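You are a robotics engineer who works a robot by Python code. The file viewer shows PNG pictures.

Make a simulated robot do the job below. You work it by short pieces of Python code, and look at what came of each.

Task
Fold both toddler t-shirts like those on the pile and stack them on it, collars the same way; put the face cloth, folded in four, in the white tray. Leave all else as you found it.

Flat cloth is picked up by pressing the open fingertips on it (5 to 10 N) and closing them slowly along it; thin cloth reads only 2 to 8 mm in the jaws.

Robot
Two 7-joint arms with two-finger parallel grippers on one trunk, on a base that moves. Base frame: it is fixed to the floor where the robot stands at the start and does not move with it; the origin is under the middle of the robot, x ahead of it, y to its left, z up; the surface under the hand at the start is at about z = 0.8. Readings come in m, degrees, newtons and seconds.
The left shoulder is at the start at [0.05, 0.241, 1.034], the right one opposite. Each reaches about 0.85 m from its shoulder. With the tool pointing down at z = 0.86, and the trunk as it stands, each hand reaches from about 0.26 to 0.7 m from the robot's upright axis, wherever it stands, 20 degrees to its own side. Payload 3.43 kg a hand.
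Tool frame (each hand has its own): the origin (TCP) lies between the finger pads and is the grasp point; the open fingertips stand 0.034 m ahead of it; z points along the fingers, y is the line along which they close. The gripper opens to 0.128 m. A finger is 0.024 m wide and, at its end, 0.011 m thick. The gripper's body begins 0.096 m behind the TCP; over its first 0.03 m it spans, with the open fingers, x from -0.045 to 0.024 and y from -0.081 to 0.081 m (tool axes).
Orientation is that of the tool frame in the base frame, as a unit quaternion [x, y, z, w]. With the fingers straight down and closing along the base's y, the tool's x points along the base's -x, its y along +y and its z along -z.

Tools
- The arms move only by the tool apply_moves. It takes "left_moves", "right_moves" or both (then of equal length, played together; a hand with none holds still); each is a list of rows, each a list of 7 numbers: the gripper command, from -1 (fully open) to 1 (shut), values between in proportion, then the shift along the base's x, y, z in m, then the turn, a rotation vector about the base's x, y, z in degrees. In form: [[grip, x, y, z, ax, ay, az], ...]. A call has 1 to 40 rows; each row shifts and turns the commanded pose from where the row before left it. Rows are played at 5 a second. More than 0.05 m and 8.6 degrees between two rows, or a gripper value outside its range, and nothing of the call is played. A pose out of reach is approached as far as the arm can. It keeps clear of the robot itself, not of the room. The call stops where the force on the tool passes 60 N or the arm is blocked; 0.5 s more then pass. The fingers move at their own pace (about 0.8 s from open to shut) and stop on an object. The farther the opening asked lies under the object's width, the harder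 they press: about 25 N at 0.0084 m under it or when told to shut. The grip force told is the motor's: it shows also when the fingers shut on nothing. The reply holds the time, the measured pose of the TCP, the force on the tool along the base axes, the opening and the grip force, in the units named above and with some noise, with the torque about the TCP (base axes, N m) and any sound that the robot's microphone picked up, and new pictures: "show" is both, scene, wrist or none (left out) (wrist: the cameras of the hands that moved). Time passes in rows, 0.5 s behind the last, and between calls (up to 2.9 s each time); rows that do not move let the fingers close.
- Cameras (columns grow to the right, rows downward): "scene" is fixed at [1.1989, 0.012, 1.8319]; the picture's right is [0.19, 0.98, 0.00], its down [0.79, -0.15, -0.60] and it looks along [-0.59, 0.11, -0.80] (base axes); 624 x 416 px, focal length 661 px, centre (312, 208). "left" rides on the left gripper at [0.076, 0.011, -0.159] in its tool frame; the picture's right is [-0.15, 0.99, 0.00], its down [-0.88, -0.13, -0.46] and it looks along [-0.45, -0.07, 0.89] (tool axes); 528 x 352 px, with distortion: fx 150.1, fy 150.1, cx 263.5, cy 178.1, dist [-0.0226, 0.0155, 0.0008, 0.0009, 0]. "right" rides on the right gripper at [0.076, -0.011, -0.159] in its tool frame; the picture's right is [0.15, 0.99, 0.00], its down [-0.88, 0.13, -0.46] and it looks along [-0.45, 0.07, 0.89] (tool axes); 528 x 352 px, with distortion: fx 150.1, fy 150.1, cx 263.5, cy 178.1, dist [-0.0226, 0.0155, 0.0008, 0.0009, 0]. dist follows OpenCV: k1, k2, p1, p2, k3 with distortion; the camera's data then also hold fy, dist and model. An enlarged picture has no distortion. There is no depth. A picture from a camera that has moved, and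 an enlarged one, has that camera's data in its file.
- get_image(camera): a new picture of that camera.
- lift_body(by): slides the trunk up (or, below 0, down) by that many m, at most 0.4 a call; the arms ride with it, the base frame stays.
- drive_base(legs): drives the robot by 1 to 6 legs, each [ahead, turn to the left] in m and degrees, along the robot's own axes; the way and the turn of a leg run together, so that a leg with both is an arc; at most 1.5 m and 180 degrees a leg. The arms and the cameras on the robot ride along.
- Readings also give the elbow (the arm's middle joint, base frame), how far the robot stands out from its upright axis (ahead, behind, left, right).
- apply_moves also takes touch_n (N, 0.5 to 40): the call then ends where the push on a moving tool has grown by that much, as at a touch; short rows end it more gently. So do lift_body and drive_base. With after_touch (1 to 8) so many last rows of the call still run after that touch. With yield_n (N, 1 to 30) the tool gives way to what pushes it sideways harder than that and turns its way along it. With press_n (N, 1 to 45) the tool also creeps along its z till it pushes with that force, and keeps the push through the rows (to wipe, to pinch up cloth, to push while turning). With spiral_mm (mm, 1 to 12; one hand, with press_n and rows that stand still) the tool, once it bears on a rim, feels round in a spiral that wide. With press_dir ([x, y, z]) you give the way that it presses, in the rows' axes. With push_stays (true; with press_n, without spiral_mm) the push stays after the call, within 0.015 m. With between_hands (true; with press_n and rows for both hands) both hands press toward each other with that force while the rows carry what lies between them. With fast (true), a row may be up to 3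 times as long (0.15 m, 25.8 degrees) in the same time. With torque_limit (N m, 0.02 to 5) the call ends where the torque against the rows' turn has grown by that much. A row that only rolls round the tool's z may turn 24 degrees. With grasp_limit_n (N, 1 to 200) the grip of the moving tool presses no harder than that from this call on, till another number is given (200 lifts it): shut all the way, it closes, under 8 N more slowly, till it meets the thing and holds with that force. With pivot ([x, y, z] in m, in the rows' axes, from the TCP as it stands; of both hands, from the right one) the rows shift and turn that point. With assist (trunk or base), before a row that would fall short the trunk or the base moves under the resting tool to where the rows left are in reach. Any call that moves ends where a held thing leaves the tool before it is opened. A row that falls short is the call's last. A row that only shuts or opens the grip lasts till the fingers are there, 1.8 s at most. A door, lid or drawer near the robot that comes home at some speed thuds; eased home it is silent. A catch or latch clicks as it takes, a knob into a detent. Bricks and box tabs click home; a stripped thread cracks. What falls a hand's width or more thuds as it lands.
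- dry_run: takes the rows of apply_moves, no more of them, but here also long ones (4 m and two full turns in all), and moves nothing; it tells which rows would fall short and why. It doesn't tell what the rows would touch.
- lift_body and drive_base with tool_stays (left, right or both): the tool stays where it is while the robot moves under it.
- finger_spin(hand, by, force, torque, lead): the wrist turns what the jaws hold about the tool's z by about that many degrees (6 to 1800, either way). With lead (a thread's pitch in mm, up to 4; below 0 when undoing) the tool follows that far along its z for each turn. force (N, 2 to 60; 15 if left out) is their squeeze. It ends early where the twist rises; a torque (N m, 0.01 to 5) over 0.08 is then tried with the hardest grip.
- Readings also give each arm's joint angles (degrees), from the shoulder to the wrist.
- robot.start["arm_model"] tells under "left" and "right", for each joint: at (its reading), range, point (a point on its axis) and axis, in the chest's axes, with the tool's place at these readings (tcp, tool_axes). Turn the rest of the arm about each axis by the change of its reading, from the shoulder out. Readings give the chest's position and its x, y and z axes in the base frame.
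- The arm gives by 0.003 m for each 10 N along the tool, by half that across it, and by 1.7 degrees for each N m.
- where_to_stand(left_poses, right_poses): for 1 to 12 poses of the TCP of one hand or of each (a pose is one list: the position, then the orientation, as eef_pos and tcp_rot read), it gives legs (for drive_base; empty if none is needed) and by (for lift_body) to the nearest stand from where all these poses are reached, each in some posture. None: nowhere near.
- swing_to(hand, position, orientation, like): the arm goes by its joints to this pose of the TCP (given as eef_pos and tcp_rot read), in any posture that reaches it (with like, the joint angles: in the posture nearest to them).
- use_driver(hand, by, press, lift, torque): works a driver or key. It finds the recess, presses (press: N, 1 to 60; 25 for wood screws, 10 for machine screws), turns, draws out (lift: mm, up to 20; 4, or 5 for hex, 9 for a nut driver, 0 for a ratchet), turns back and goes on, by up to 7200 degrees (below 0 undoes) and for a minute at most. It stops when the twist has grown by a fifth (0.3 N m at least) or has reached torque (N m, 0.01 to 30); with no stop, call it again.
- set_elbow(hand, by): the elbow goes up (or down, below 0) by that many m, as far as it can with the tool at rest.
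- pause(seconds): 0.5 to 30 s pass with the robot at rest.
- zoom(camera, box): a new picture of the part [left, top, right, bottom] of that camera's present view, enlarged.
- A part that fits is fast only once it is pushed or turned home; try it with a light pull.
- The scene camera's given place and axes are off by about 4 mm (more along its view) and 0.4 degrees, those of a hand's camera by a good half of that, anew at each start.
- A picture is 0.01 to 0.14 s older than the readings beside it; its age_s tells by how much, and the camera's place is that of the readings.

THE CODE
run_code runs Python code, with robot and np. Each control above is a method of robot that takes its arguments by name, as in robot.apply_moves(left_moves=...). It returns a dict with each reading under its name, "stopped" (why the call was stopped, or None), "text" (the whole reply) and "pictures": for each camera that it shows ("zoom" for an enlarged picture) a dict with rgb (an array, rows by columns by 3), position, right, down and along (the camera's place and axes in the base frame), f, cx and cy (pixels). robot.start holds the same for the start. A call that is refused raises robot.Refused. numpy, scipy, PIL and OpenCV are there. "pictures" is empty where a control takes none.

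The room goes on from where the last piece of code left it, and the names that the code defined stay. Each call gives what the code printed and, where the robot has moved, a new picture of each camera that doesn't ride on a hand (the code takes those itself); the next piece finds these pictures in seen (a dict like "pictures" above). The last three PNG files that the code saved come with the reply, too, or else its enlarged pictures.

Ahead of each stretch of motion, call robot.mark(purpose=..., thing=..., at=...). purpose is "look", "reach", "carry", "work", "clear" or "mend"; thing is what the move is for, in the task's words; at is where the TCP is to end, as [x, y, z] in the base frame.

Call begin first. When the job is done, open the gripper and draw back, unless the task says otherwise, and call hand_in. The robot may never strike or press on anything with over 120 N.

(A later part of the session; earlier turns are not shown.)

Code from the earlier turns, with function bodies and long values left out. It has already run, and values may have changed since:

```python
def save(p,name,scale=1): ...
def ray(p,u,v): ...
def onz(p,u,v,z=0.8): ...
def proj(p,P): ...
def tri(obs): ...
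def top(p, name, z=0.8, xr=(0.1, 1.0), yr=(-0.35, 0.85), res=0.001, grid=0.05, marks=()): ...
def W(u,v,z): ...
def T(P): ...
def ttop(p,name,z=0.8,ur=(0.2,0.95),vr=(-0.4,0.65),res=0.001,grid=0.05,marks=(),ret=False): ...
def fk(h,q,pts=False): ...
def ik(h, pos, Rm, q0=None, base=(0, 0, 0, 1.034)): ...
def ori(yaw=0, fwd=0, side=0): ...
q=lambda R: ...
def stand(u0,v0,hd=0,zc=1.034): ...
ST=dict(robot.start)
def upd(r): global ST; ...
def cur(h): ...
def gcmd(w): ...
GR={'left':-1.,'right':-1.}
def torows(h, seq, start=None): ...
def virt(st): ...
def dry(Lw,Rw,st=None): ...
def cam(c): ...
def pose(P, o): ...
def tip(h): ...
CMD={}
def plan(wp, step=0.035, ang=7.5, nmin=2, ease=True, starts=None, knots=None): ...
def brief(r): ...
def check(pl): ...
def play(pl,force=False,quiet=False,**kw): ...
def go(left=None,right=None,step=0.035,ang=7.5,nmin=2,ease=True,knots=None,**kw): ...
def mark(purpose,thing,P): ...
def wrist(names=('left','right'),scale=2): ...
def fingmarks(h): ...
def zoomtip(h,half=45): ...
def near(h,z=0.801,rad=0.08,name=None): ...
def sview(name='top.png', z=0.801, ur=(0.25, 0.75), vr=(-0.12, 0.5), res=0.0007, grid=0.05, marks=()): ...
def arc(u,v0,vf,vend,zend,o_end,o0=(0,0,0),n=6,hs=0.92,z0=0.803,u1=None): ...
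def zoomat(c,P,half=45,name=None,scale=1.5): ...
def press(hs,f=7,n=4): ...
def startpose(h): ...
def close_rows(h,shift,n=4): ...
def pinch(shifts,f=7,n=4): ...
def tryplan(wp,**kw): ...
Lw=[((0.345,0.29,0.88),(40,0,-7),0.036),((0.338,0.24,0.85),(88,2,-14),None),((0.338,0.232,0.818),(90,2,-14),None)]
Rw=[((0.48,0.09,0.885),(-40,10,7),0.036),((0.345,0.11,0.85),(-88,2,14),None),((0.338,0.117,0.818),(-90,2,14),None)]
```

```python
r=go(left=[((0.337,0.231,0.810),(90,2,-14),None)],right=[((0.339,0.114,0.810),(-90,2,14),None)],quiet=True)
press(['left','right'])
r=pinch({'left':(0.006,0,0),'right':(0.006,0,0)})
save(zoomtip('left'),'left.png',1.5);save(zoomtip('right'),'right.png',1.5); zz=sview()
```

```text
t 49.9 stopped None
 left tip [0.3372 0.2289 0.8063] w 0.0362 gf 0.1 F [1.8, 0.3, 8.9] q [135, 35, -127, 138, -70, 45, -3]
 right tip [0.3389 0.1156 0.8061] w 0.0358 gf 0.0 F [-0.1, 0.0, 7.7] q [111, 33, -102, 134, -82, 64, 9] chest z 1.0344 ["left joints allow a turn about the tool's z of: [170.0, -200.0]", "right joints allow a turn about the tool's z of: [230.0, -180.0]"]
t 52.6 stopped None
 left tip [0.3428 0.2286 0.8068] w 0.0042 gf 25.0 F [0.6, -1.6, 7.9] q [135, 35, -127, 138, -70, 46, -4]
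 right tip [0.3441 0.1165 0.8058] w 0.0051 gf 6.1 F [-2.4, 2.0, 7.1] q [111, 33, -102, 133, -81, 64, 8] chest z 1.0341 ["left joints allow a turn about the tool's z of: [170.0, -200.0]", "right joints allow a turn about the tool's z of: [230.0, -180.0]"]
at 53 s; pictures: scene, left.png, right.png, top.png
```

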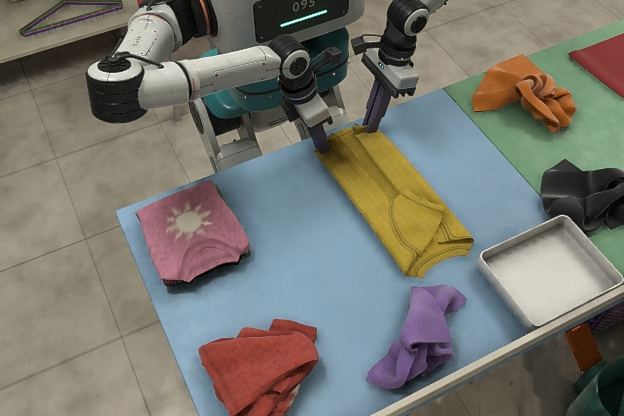

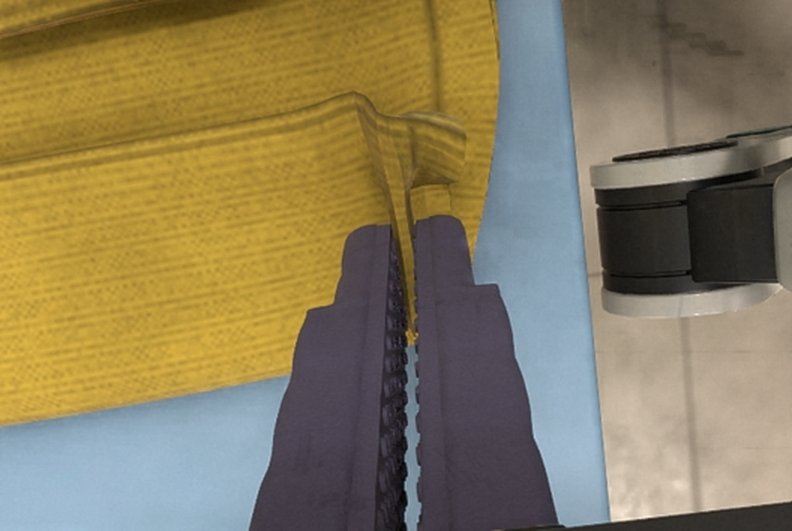

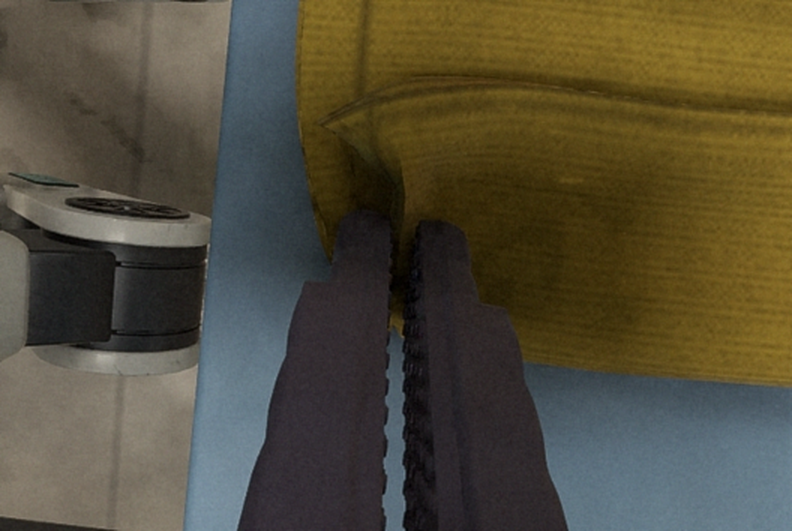

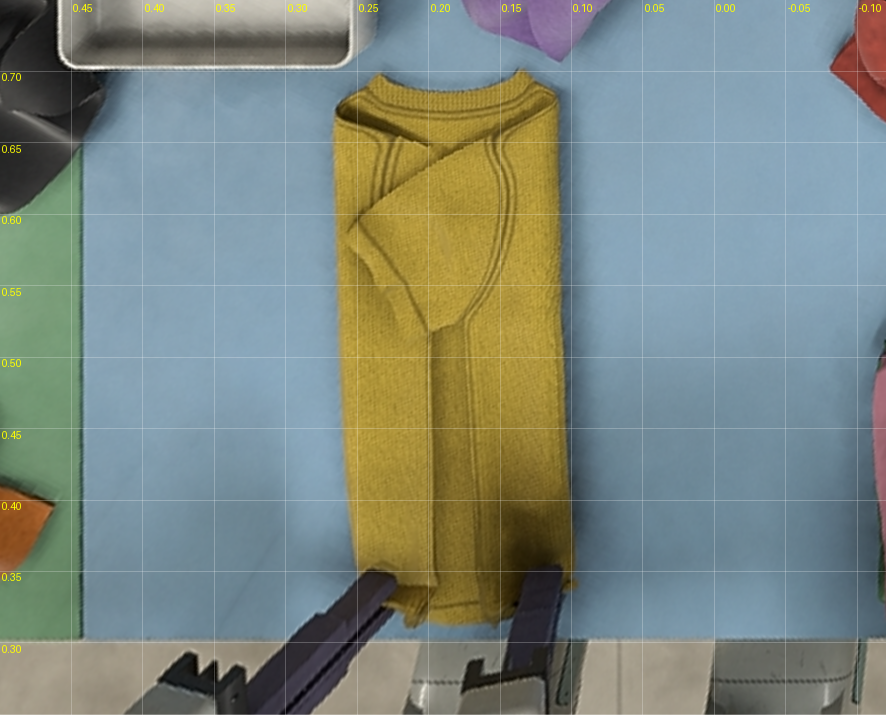

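```python
r=upd(robot.pause(seconds=0.5)); brief(r)
if r['right_finger_force']>15:
    mark('work','fold the yellow t-shirt in half',(0.32,0.117,0.87))
    r=go(left=[((0.335,0.231,0.82),(90,1,-14),None),((0.318,0.236,0.86),(90,0,-14),None)],right=[((0.336,0.117,0.82),(-90,1,14),None),((0.319,0.117,0.86),(-90,0,14),None)],step=0.015)
    save(zoomtip('left',70),'left.png',1.5);save(zoomtip('right',70),'right.png',1.5); zz=sview()
```

```text
t 53.1 stopped None
 left tip [0.3428 0.2287 0.8068] w 0.0042 gf 25.0 F [0.6, -1.6, 7.8] q [135, 35, -127, 138, -70, 46, -4]
 right tip [0.3441 0.1165 0.8058] w 0.0051 gf 6.3 F [-2.4, 2.0, 7.0] q [111, 33, -102, 133, -81, 64, 8] chest z 1.0341
at 53 s; pictures: scene
```

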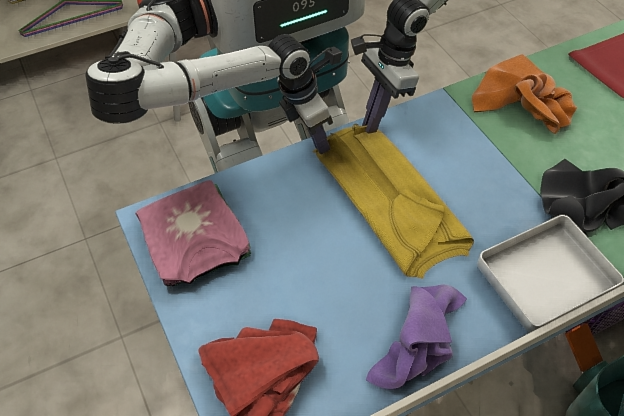

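```python
mark('work','fold the yellow t-shirt in half',(0.32,0.117,0.87))
r=go(left=[((0.335,0.231,0.82),(90,1,-14),None),((0.318,0.236,0.86),(90,0,-14),None)],right=[((0.336,0.117,0.82),(-90,1,14),None),((0.319,0.117,0.86),(-90,0,14),None)],step=0.015)
save(zoomtip('left',70),'left.png',1.5);save(zoomtip('right',70),'right.png',1.5); zz=sview()
```

```text
t 54.5 stopped None
 left tip [0.3182 0.2368 0.8593] w 0.0042 gf 25.2 F [2.0, -1.4, -1.0] q [140, 40, -119, 138, -57, 56, -9]
 right tip [0.3196 0.1155 0.8588] w 0.0048 gf 5.3 F [-0.4, 1.4, 0.2] q [116, 34, -94, 134, -70, 69, 8] chest z 1.0341 ["left joints allow a turn about the tool's z of: [170.0, -210.0]", "right joints allow a turn about the tool's z of: [230.0, -180.0]"]
at 55 s; pictures: scene, left.png, right.png, top.png
```

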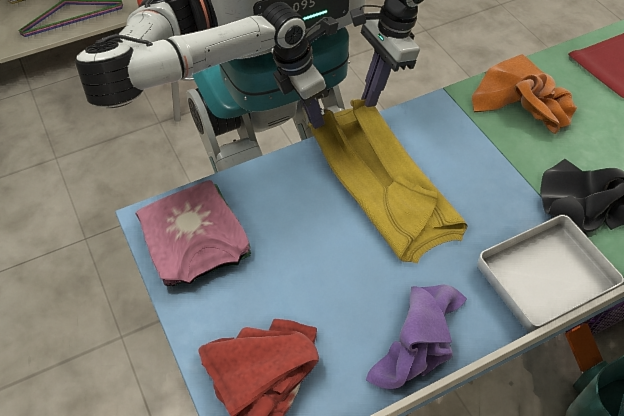

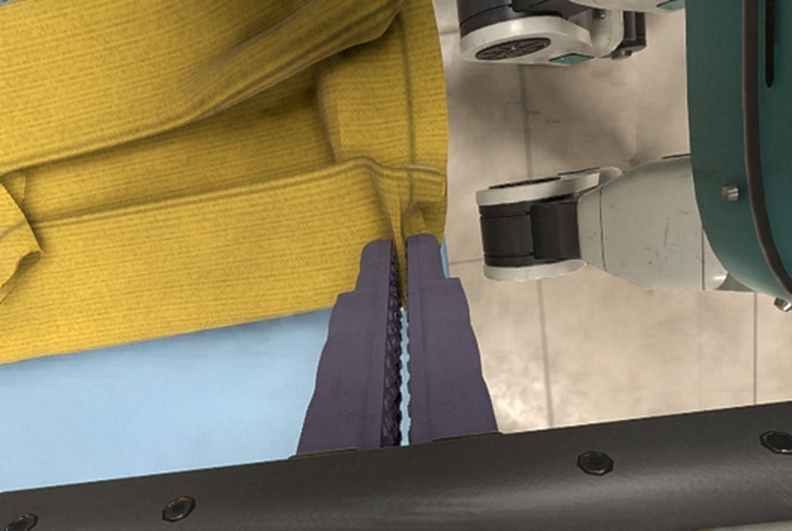

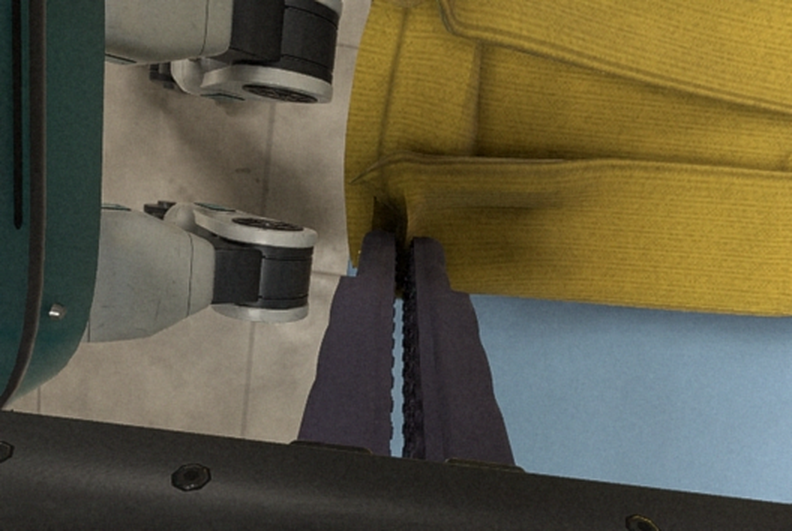

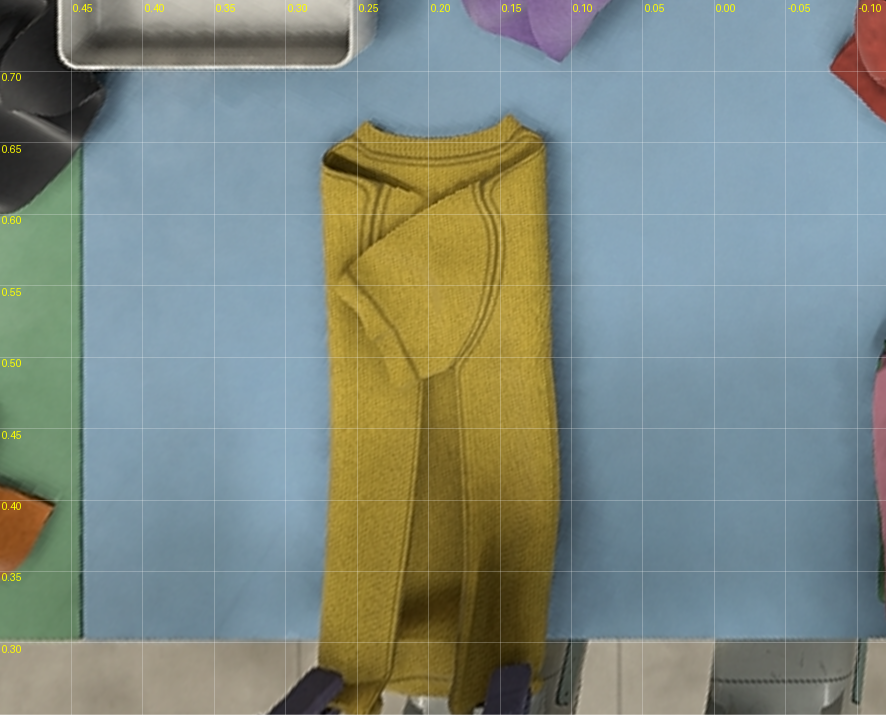

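```python
pts=[(0.36,0.90),(0.42,0.93),(0.48,0.938),(0.55,0.915),(0.60,0.865),(0.621,0.823)]
Lw=[];Rw=[]
for i,(u_,z_) in enumerate(pts):
    s=(i+1)/len(pts)
    Lw.append(((u_-0.002*s,0.2368+0.018*s,z_),(90,-6*s,-14),None)); Rw.append(((u_+0.002*s,0.1155+0.020*s,z_),(-90,-6*s,14),None))
print(tryplan({'left':Lw,'right':Rw},step=0.028))
mark('work','fold the yellow t-shirt in half',(0.622,0.136,0.823))
r=go(Lw,Rw,step=0.028)
save(zoomtip('left',70),'left.png',1.5);save(zoomtip('right',70),'right.png',1.5); zz=sview()
```

```text
(16, 'every row is in reach')
t 58.4 stopped None
 left tip [0.6194 0.2561 0.8224] w 0.0042 gf 25.0 F [1.6, -2.3, 0.6] q [108, 17, -118, 56, -49, 80, -60]
 right tip [0.6237 0.1343 0.8219] w 0.0048 gf 5.9 F [-1.5, 3.1, 2.3] q [98, 6, -96, 45, -66, 87, -52] chest z 1.0339 ["left joints allow a turn about the tool's z of: [110.0, -240.0]", "right joints allow a turn about the tool's z of: [230.0, -120.0]"]
at 58 s; pictures: scene, left.png, right.png, top.png
```

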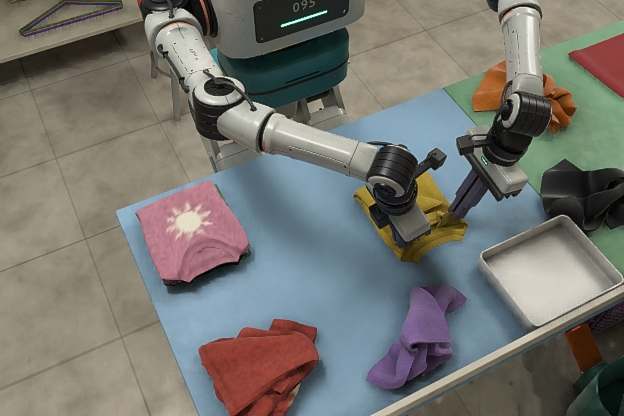

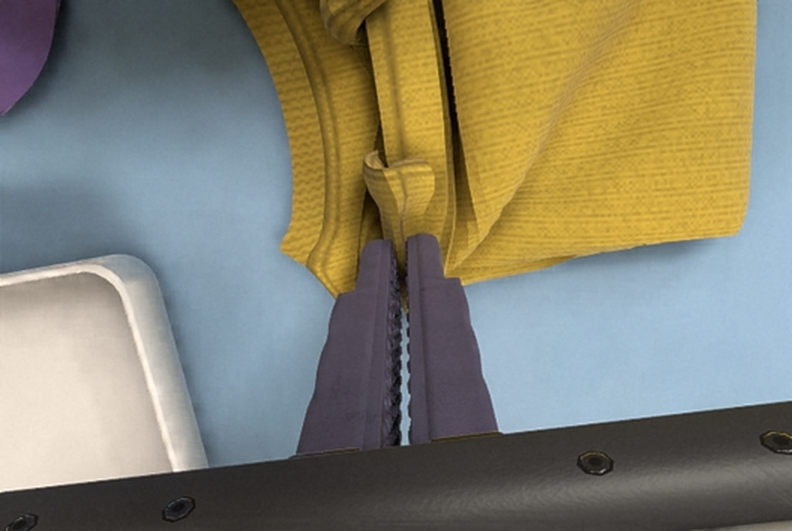

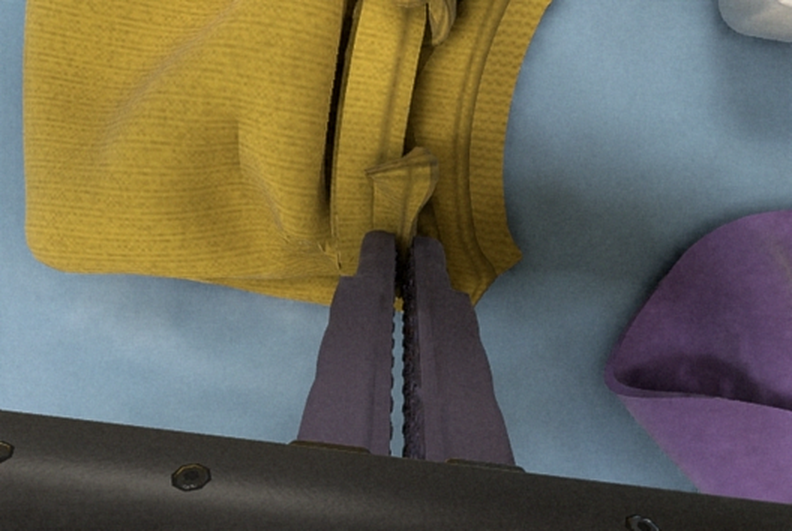

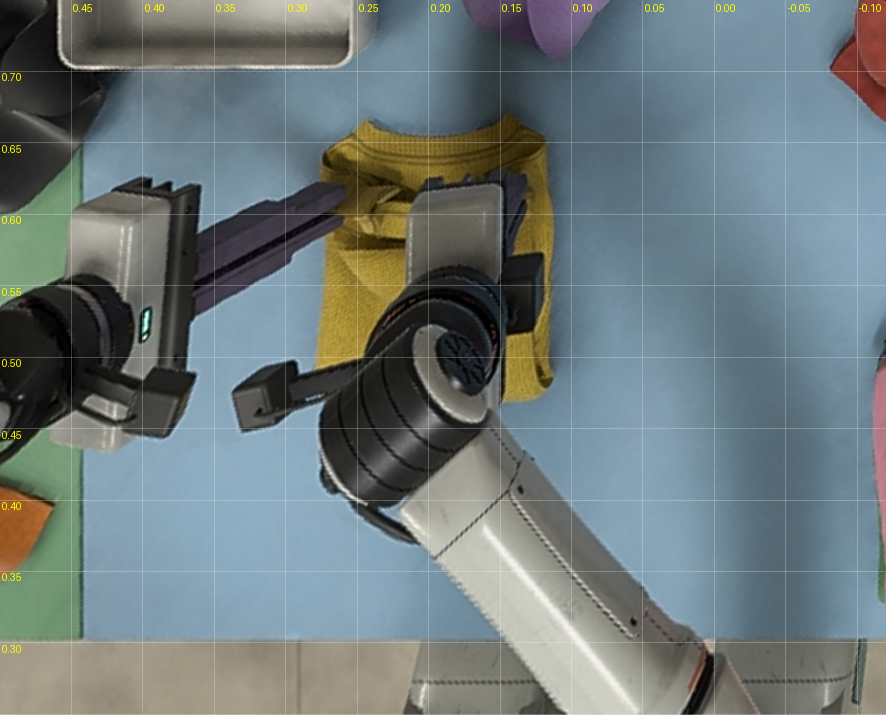

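```python
mark('clear','yellow t-shirt, hem',(0.68,0.136,0.84))
r=go(left=[((0.614,0.257,0.826),(90,-4,-14),0.026)],right=[((0.618,0.134,0.826),(-90,-4,14),0.026)],nmin=2)
save(zoomtip('left',60),'left.png',1.5);save(zoomtip('right',60),'right.png',1.5); zoomat('scene',(0.6,0.2,0.82),45,'z.png');
```

```text
t 59.5 stopped None
 left tip [0.6142 0.2576 0.8257] w 0.0262 gf 0.1 F [2.5, -0.1, 0.3] q [109, 19, -118, 61, -50, 77, -58]
 right tip [0.6184 0.133  0.8246] w 0.0259 gf 0.1 F [-0.1, 2.9, 0.7] q [98, 9, -97, 52, -67, 84, -48] chest z 1.0339 ["left joints allow a turn about the tool's z of: [120.0, -240.0]", "right joints allow a turn about the tool's z of: [230.0, -120.0]"]
at 60 s; pictures: scene, left.png, right.png, z.png
```

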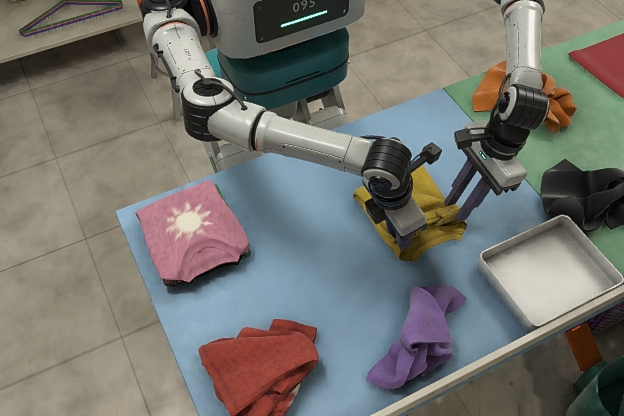

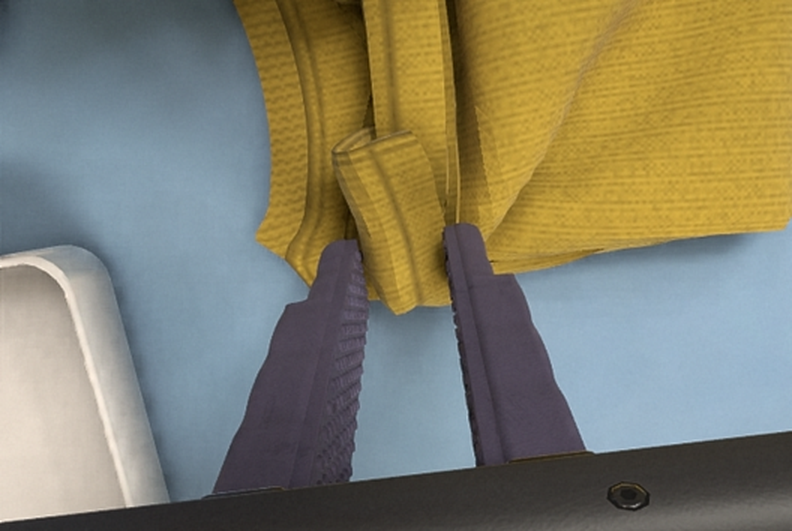

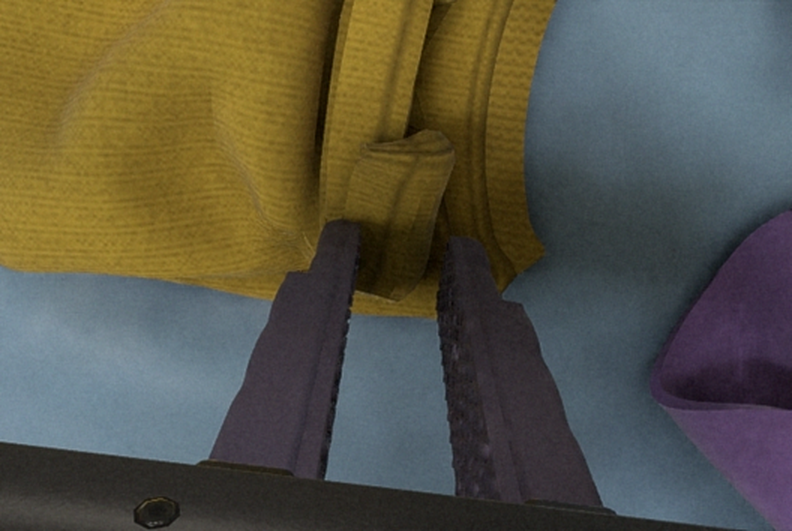

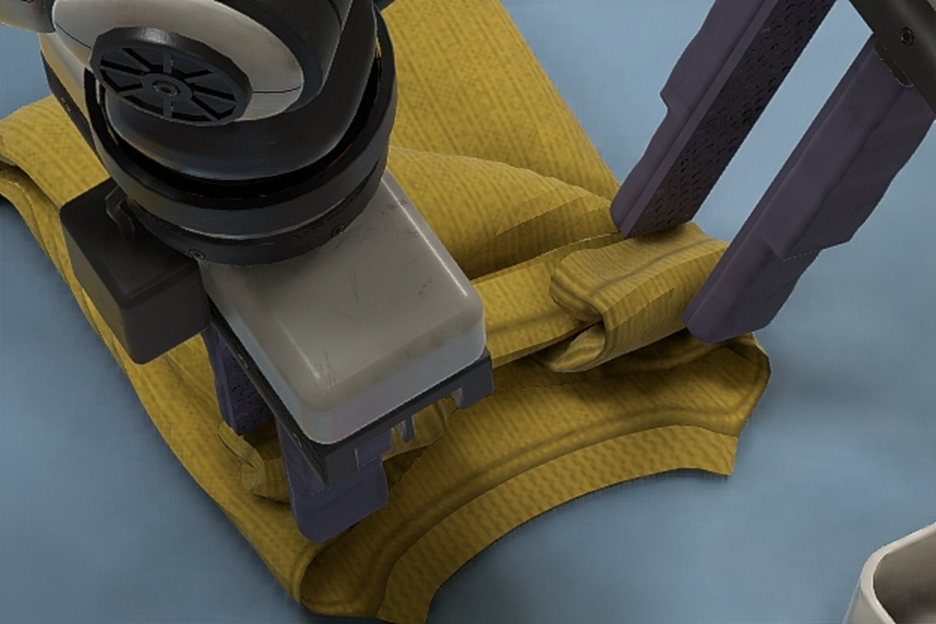

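```python
mark('work','smooth the yellow t-shirt hem',(0.685,0.136,0.83))
Lw=[((0.610,0.254,0.821),(90,3,-14),0.038),((0.616,0.254,0.8175),(90,5,-14),None),((0.645,0.254,0.8175),(90,8,-14),0.026),((0.668,0.254,0.8165),(90,10,-14),0.016),((0.680,0.254,0.819),(90,12,-14),None),((0.675,0.258,0.86),(90,12,-14),None)]
Rw=[((0.614,0.136,0.821),(-90,3,14),0.038),((0.620,0.136,0.8175),(-90,5,14),None),((0.649,0.136,0.8175),(-90,8,14),0.026),((0.672,0.136,0.8165),(-90,10,14),0.016),((0.684,0.136,0.819),(-90,12,14),None),((0.675,0.125,0.86),(-90,12,14),None)]
r=go(Lw,Rw,step=0.012,ang=5)
save(zoomtip('left',70),'left.png',1.5);save(zoomtip('right',70),'right.png',1.5); zoomat('scene',(0.6,0.2,0.82),55,'z.png');
```

```text
t 62.7 stopped None
 left tip [0.6752 0.2587 0.8595] w 0.0144 gf 0.1 F [1.8, -1.7, -1.5] q [114, 21, -119, 65, -57, 65, -53]
 right tip [0.6757 0.1238 0.8588] w 0.0173 gf 0.0 F [-0.1, -0.2, -1.3] q [103, 13, -99, 59, -75, 73, -43] chest z 1.0349 ["left joints allow a turn about the tool's z of: [120.0, -230.0]", "right joints allow a turn about the tool's z of: [220.0, -130.0]"]
at 63 s; pictures: scene, left.png, right.png, z.png
```

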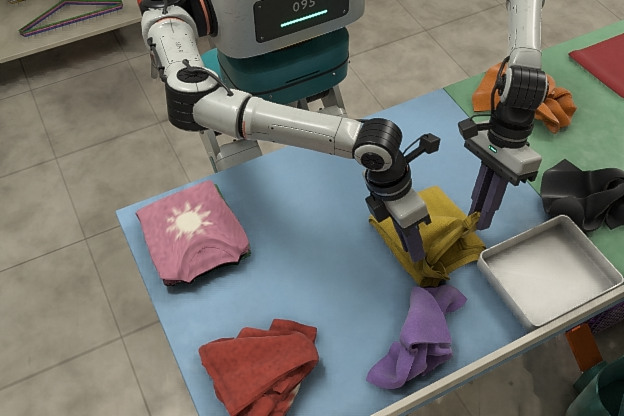

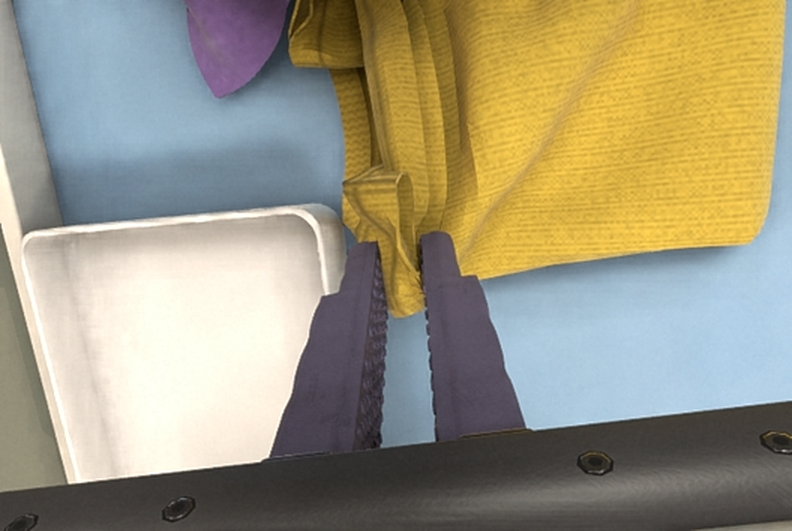

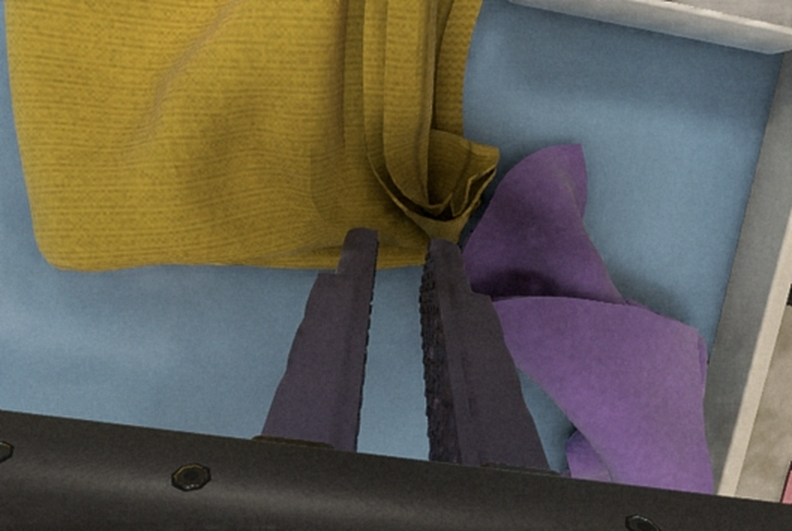

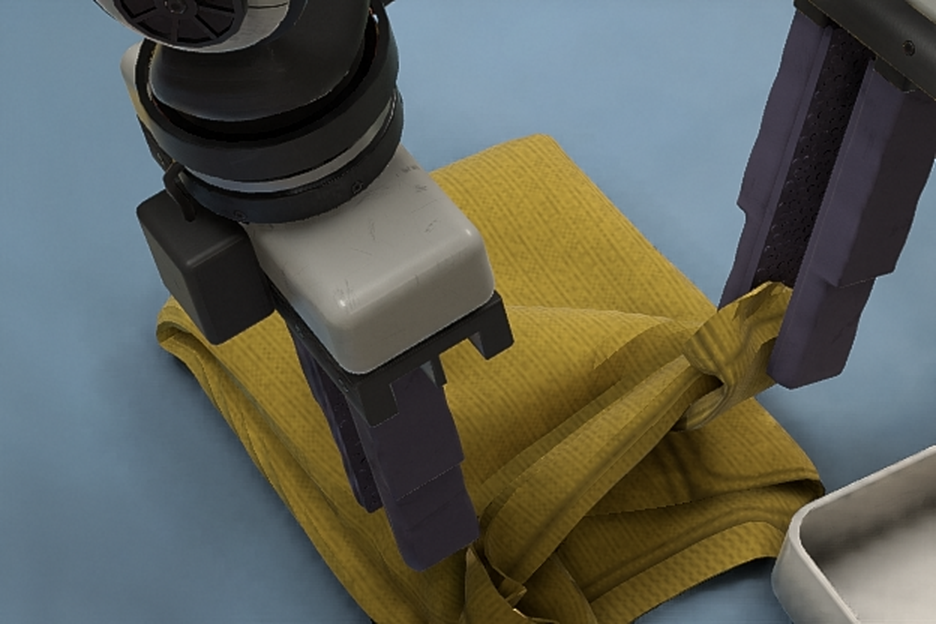

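```python
zz=sview(z=0.808,ur=(0.45,0.8),vr=(0.0,0.4),res=0.0005)
ttop(zoomtip('left',110),'a.png',z=0.812,ur=(0.45,0.8),vr=(0.0,0.4),res=0.0005,marks=fingmarks('left'))
ttop(zoomtip('right',110),'b.png',z=0.812,ur=(0.45,0.8),vr=(0.0,0.4),res=0.0005,marks=fingmarks('right'))
```

```text
at 63 s; pictures: top.png, a.png, b.png
```

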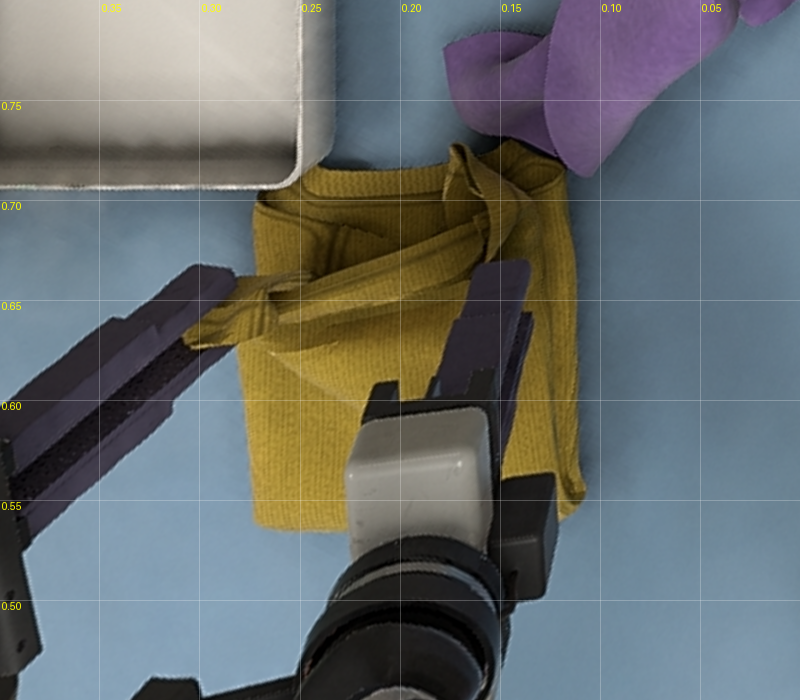

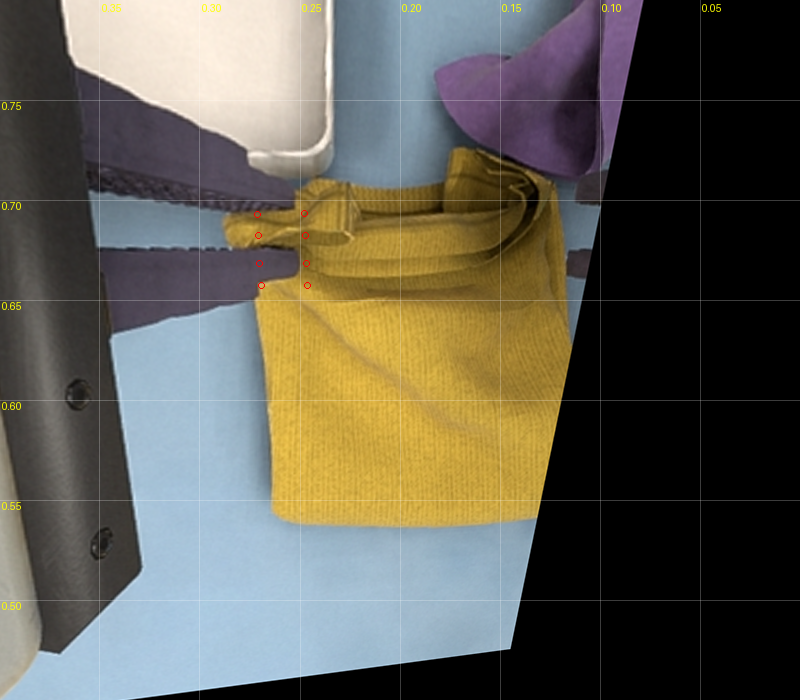

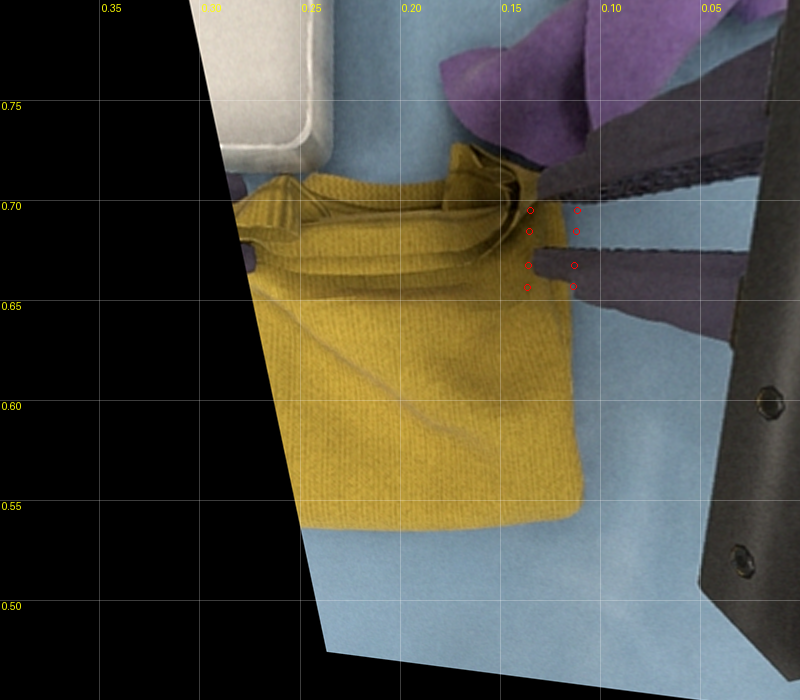

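```python
mark('mend','yellow t-shirt, doubled hem',(0.63,0.14,0.835))
Lw=[((0.683,0.256,0.858),(90,12,-14),0.04),((0.675,0.256,0.885),(90,8,-14),None),((0.64,0.252,0.875),(90,5,-14),0.02),((0.632,0.25,0.85),(90,4,-14),0.006)]
Rw=[((0.672,0.126,0.862),(-90,11,14),None),((0.66,0.13,0.872),(-90,8,14),None),((0.64,0.137,0.868),(-90,5,14),0.017),((0.632,0.14,0.85),(-90,4,14),0.006)]
r=go(Lw,Rw,step=0.015,ang=5,knots=[0,3,5,7.5,9.5])
save(zoomtip('left',70),'left.png',1.5);save(zoomtip('right',70),'right.png',1.5); zoomat('scene',(0.65,0.2,0.82),55,'z.png');
```

```text
t 66.0 stopped None
 left tip [0.6322 0.2509 0.8493] w 0.0058 gf 0.2 F [0.7, -0.9, -0.4] q [114, 21, -119, 68, -53, 70, -53]
 right tip [0.6328 0.1386 0.8485] w 0.0051 gf 0.1 F [-1.4, 1.7, -1.2] q [102, 12, -98, 61, -71, 78, -42] chest z 1.0338 ["left joints allow a turn about the tool's z of: [120.0, -240.0]", "right joints allow a turn about the tool's z of: [230.0, -130.0]"]
at 66 s; pictures: scene, left.png, right.png, z.png
```

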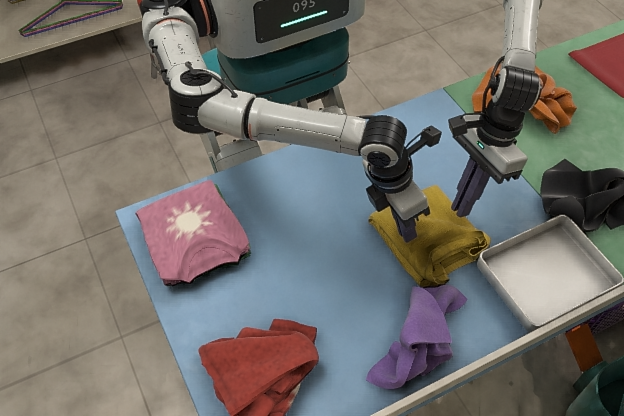

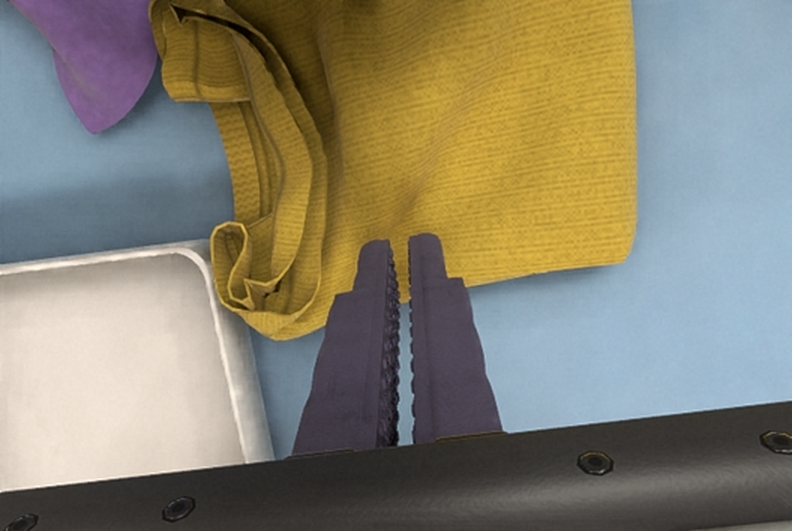

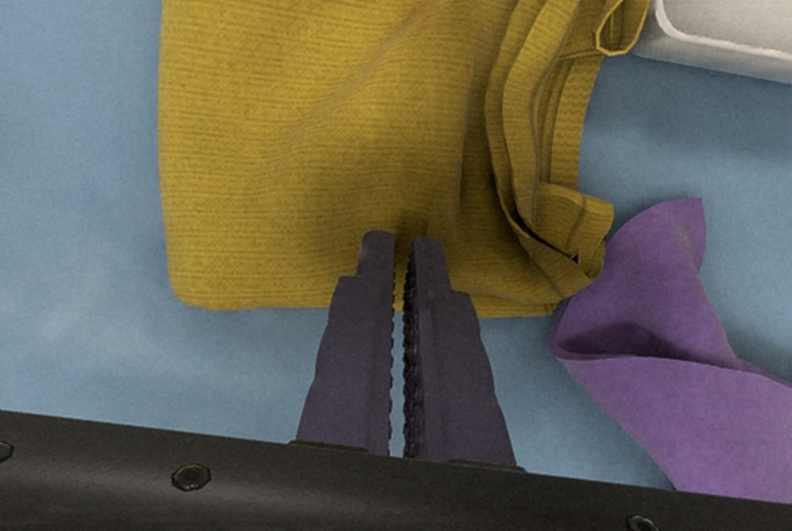

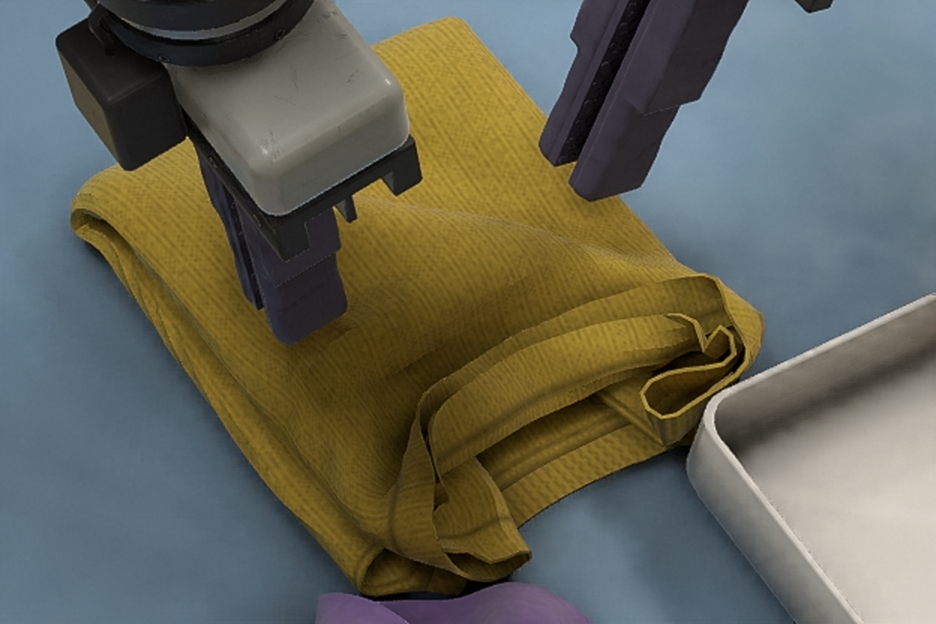

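```python
r=go([((0.632,0.247,0.818),(90,4,-16),None)],[((0.634,0.142,0.818),(-90,4,16),None)],step=0.015,quiet=True)
press(['left','right'],f=4.5,n=5)
save(zoomtip('left',70),'left.png',1.5);save(zoomtip('right',70),'right.png',1.5)
```

```text
t 68.6 stopped None
 left tip [0.6323 0.2469 0.8135] w 0.0058 gf 0.0 F [1.4, 1.3, 3.1] q [110, 22, -119, 70, -54, 65, -53]
 right tip [0.6336 0.1424 0.8151] w 0.0051 gf 0.0 F [-0.2, 0.2, 2.6] q [99, 13, -98, 61, -72, 75, -43] chest z 1.0338 ["left joints allow a turn about the tool's z of: [120.0, -240.0]", "right joints allow a turn about the tool's z of: [220.0, -130.0]"]
at 69 s; pictures: scene, left.png, right.png
```

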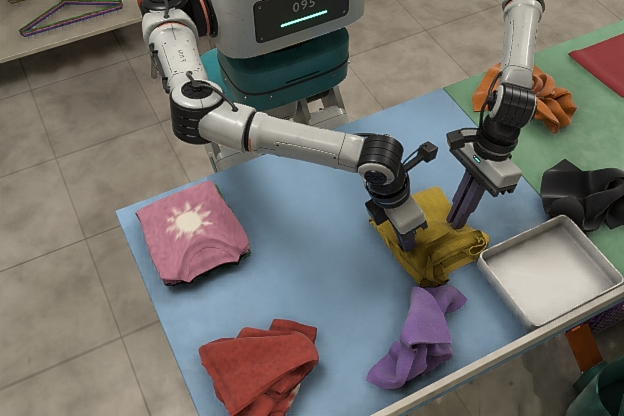

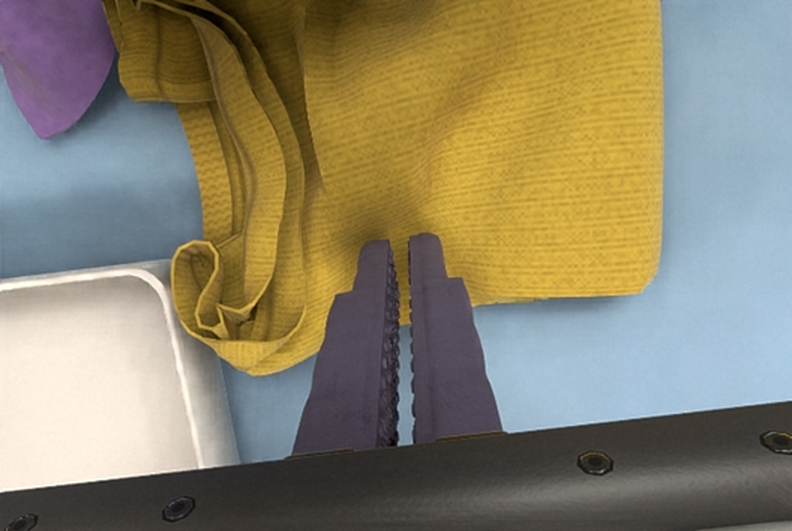

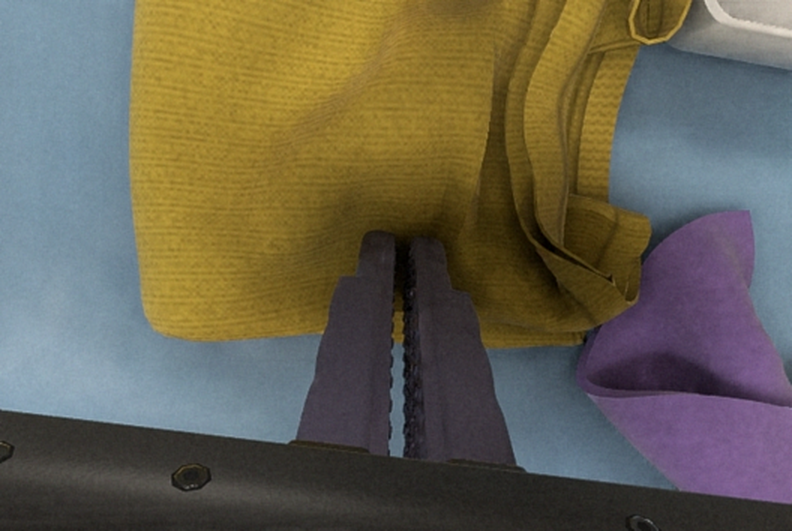

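```python
du=[-0.008,-0.012,-0.012,-0.010]+[-0.002,0.0,0.001,0.002,0.002,0.002,0.002,0.001]
ws=[None]*4+list(np.linspace(0.018,0.102,8))
rows={}
for h in('left','right'):
    g=GR[h]; rr=[]
    for d_,w_ in zip(du,ws):
        if w_ is not None: g=gcmd(w_)
        rr.append([g,*map(float,W(d_ if abs(d_)>1e-6 else 0.0005,0,0)),0,0,0])
    rows[h+'_moves']=rr; GR[h]=g; CMD.pop(h,None)
r=upd(robot.apply_moves(**rows,press_n=4)); brief(r)
save(zoomtip('left',80),'left.png',1.5);save(zoomtip('right',80),'right.png',1.5); zoomat('scene',(0.58,0.2,0.82),55,'z.png');
```

```text
t 71.8 stopped None
 left tip [0.5986 0.2465 0.8148] w 0.1024 gf 0.0 F [1.8, -0.3, 5.9] q [113, 26, -120, 80, -56, 63, -47]
 right tip [0.599  0.1431 0.8153] w 0.1024 gf 0.1 F [-1.0, -0.5, 4.6] q [100, 17, -98, 73, -73, 73, -35] chest z 1.0338 ["left joints allow a turn about the tool's z of: [130.0, -230.0]", "right joints allow a turn about the tool's z of: [230.0, -130.0]"]
at 72 s; pictures: scene, left.png, right.png, z.png
```

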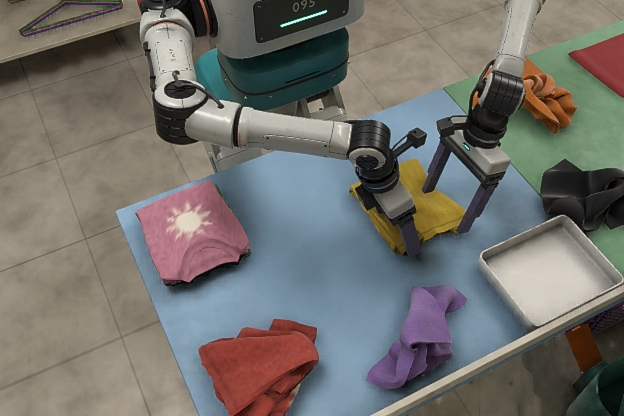

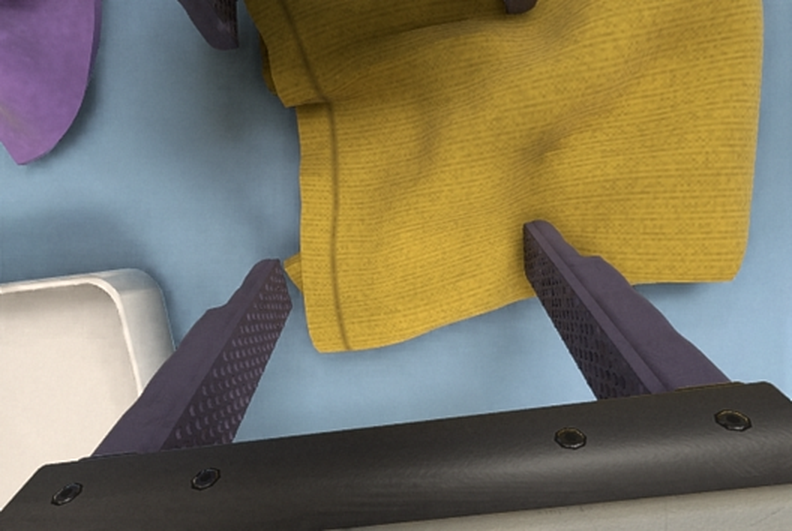

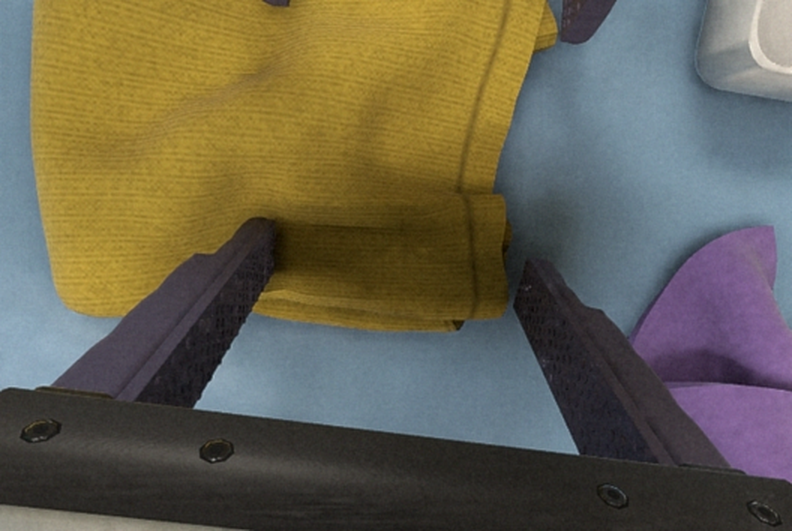

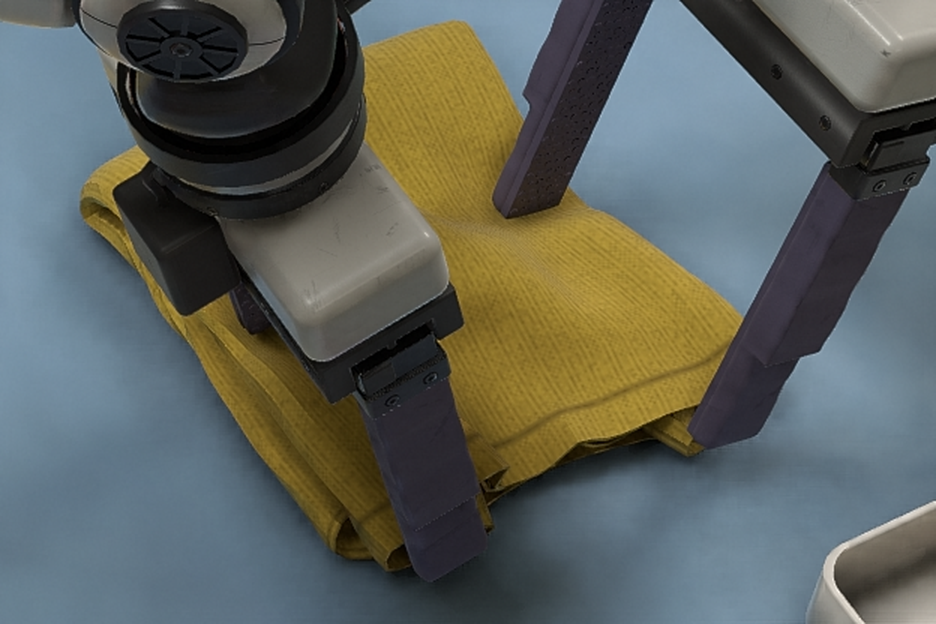

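```python
for hd in (0,-10,-20):
  st=stand(0.0466,0.151,hd)
  print(hd)
  for h,P,o in [('left',(0.36,-0.265,0.96),(0,15,-45)),('left',(0.36,-0.265,0.96),(0,15,-55)),('left',(0.36,-0.265,0.96),(0,0,-55)),('right',(0.49,-0.265,0.96),(0,-5,-45)),('left',(0.36,-0.15,0.85),(0,15,-62)),('right',(0.49,-0.15,0.85),(0,-5,-62))]:
    p_,R=pose(P,o); qq,e=ik(h,p_,R,base=st,q0=ST[h+'_joint angles']); print(h,P,o,np.round(qq),round(e,1))
Lw=[((0.58,0.25,0.87),(80,4,-14),0.05),((0.47,0.23,0.88),(35,12,0),None),((0.485,0.13,0.86),(0,18,11),None),((0.485,0.13,0.815),(0,18,11),None),((0.485,0.17,0.98),(0,18,-5),None),((0.42,-0.05,1.02),(0,16,-35),None),((0.36,-0.265,0.97),(0,15,-50),None),((0.36,-0.15,0.85),(0,15,-62),None)]
Rw=[((0.60,0.12,0.87),(-80,4,14),0.05),((0.61,0.07,0.88),(-35,2,12),None),((0.61,0.13,0.86),(0,0,11),None),((0.61,0.13,0.815),(0,0,11),None),((0.61,0.17,0.98),(0,0,-5),None),((0.545,-0.05,1.02),(0,-3,-35),None),((0.485,-0.265,0.97),(0,-5,-50),None),((0.485,-0.15,0.85),(0,-5,-62),None)]
print(tryplan({'left':Lw,'right':Rw}))
```

```text
0
left (0.36, -0.265, 0.96) (0, 15, -45) [115. -21. -90.  83. -99.  41. -56.] 36.9
left (0.36, -0.265, 0.96) (0, 15, -55) [ 109.  -21.  -90.   86. -116.   39.  -44.] 17.6
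left (0.36, -0.265, 0.96) (0, 0, -55) [107. -21. -90.  74. -81.  33. -81.] 4.7
right (0.49, -0.265, 0.96) (0, -5, -45) [ 134.   38. -130.   97.  -86.  113. -137.] 0.0
left (0.36, -0.15, 0.85) (0, 15, -62) [  86.   -3.  -99.  113. -155.   46.  -26.] 0.0
right (0.49, -0.15, 0.85) (0, -5, -62) [ 114.    9. -133.   91.  -82.  113. -111.] 0.0
-10
left (0.36, -0.265, 0.96) (0, 15, -45) [124. -21. -96.  79. -92.  45. -51.] 0.0
left (0.36, -0.265, 0.96) (0, 15, -55) [ 119.  -16.  -98.   89. -114.   39.  -31.] 0.0
left (0.36, -0.265, 0.96) (0, 0, -55) [ 116.  -12. -100.   82.  -80.   26.  -68.] 0.0
right (0.49, -0.265, 0.96) (0, -5, -45) [ 126.   24. -122.   86.  -88.  112. -142.] 0.0
left (0.36, -0.15, 0.85) (0, 15, -62) [  89.    5. -101.  120. -160.   52.  -17.] 0.0
right (0.49, -0.15, 0.85) (0, -5, -62) [ 110.   -4. -130.   78.  -85.  113. -120.] 0.0
-20
left (0.36, -0.265, 0.96) (0, 15, -45) [ 130.  -12. -105.   87.  -91.   42.  -41.] 0.0
left (0.36, -0.265, 0.96) (0, 15, -55) [ 123.   -8. -103.   97. -118.   41.  -20.] 0.0
left (0.36, -0.265, 0.96) (0, 0, -55) [ 117.   -1. -103.   92.  -94.   27.  -51.] 0.0
right (0.49, -0.265, 0.96) (0, -5, -45) [ 122.    9. -119.   72.  -89.  109. -150.] 0.0
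left (0.36, -0.15, 0.85) (0, 15, -62) [  77.   15.  -93.  127. -162.   64.  -26.] 0.1
right (0.49, -0.15, 0.85) (0, -5, -62) [ 107.  -16. -128.   65.  -90.  113. -129.] 0.0
(44, "left hand would fall short: row 25, 31, 32, 33, 34, 35, 36, 37 (row 25: the arm would meet the other arm; short by 0.035 m and 4.0 degrees; another posture of the arm reaches the last pose; with assist the robot looks for a place from which the rows are in reach)\nright hand would fall short: row 20, 21, 22, 23, 24, 25, 37 (row 20: the arm would meet the robot's body; short by 0.004 m and 0.0 degrees; another posture of the arm reaches the last pose; with assist the robot looks for a place from which the rows are in reach)")
at 72 s; pictures: scene
```

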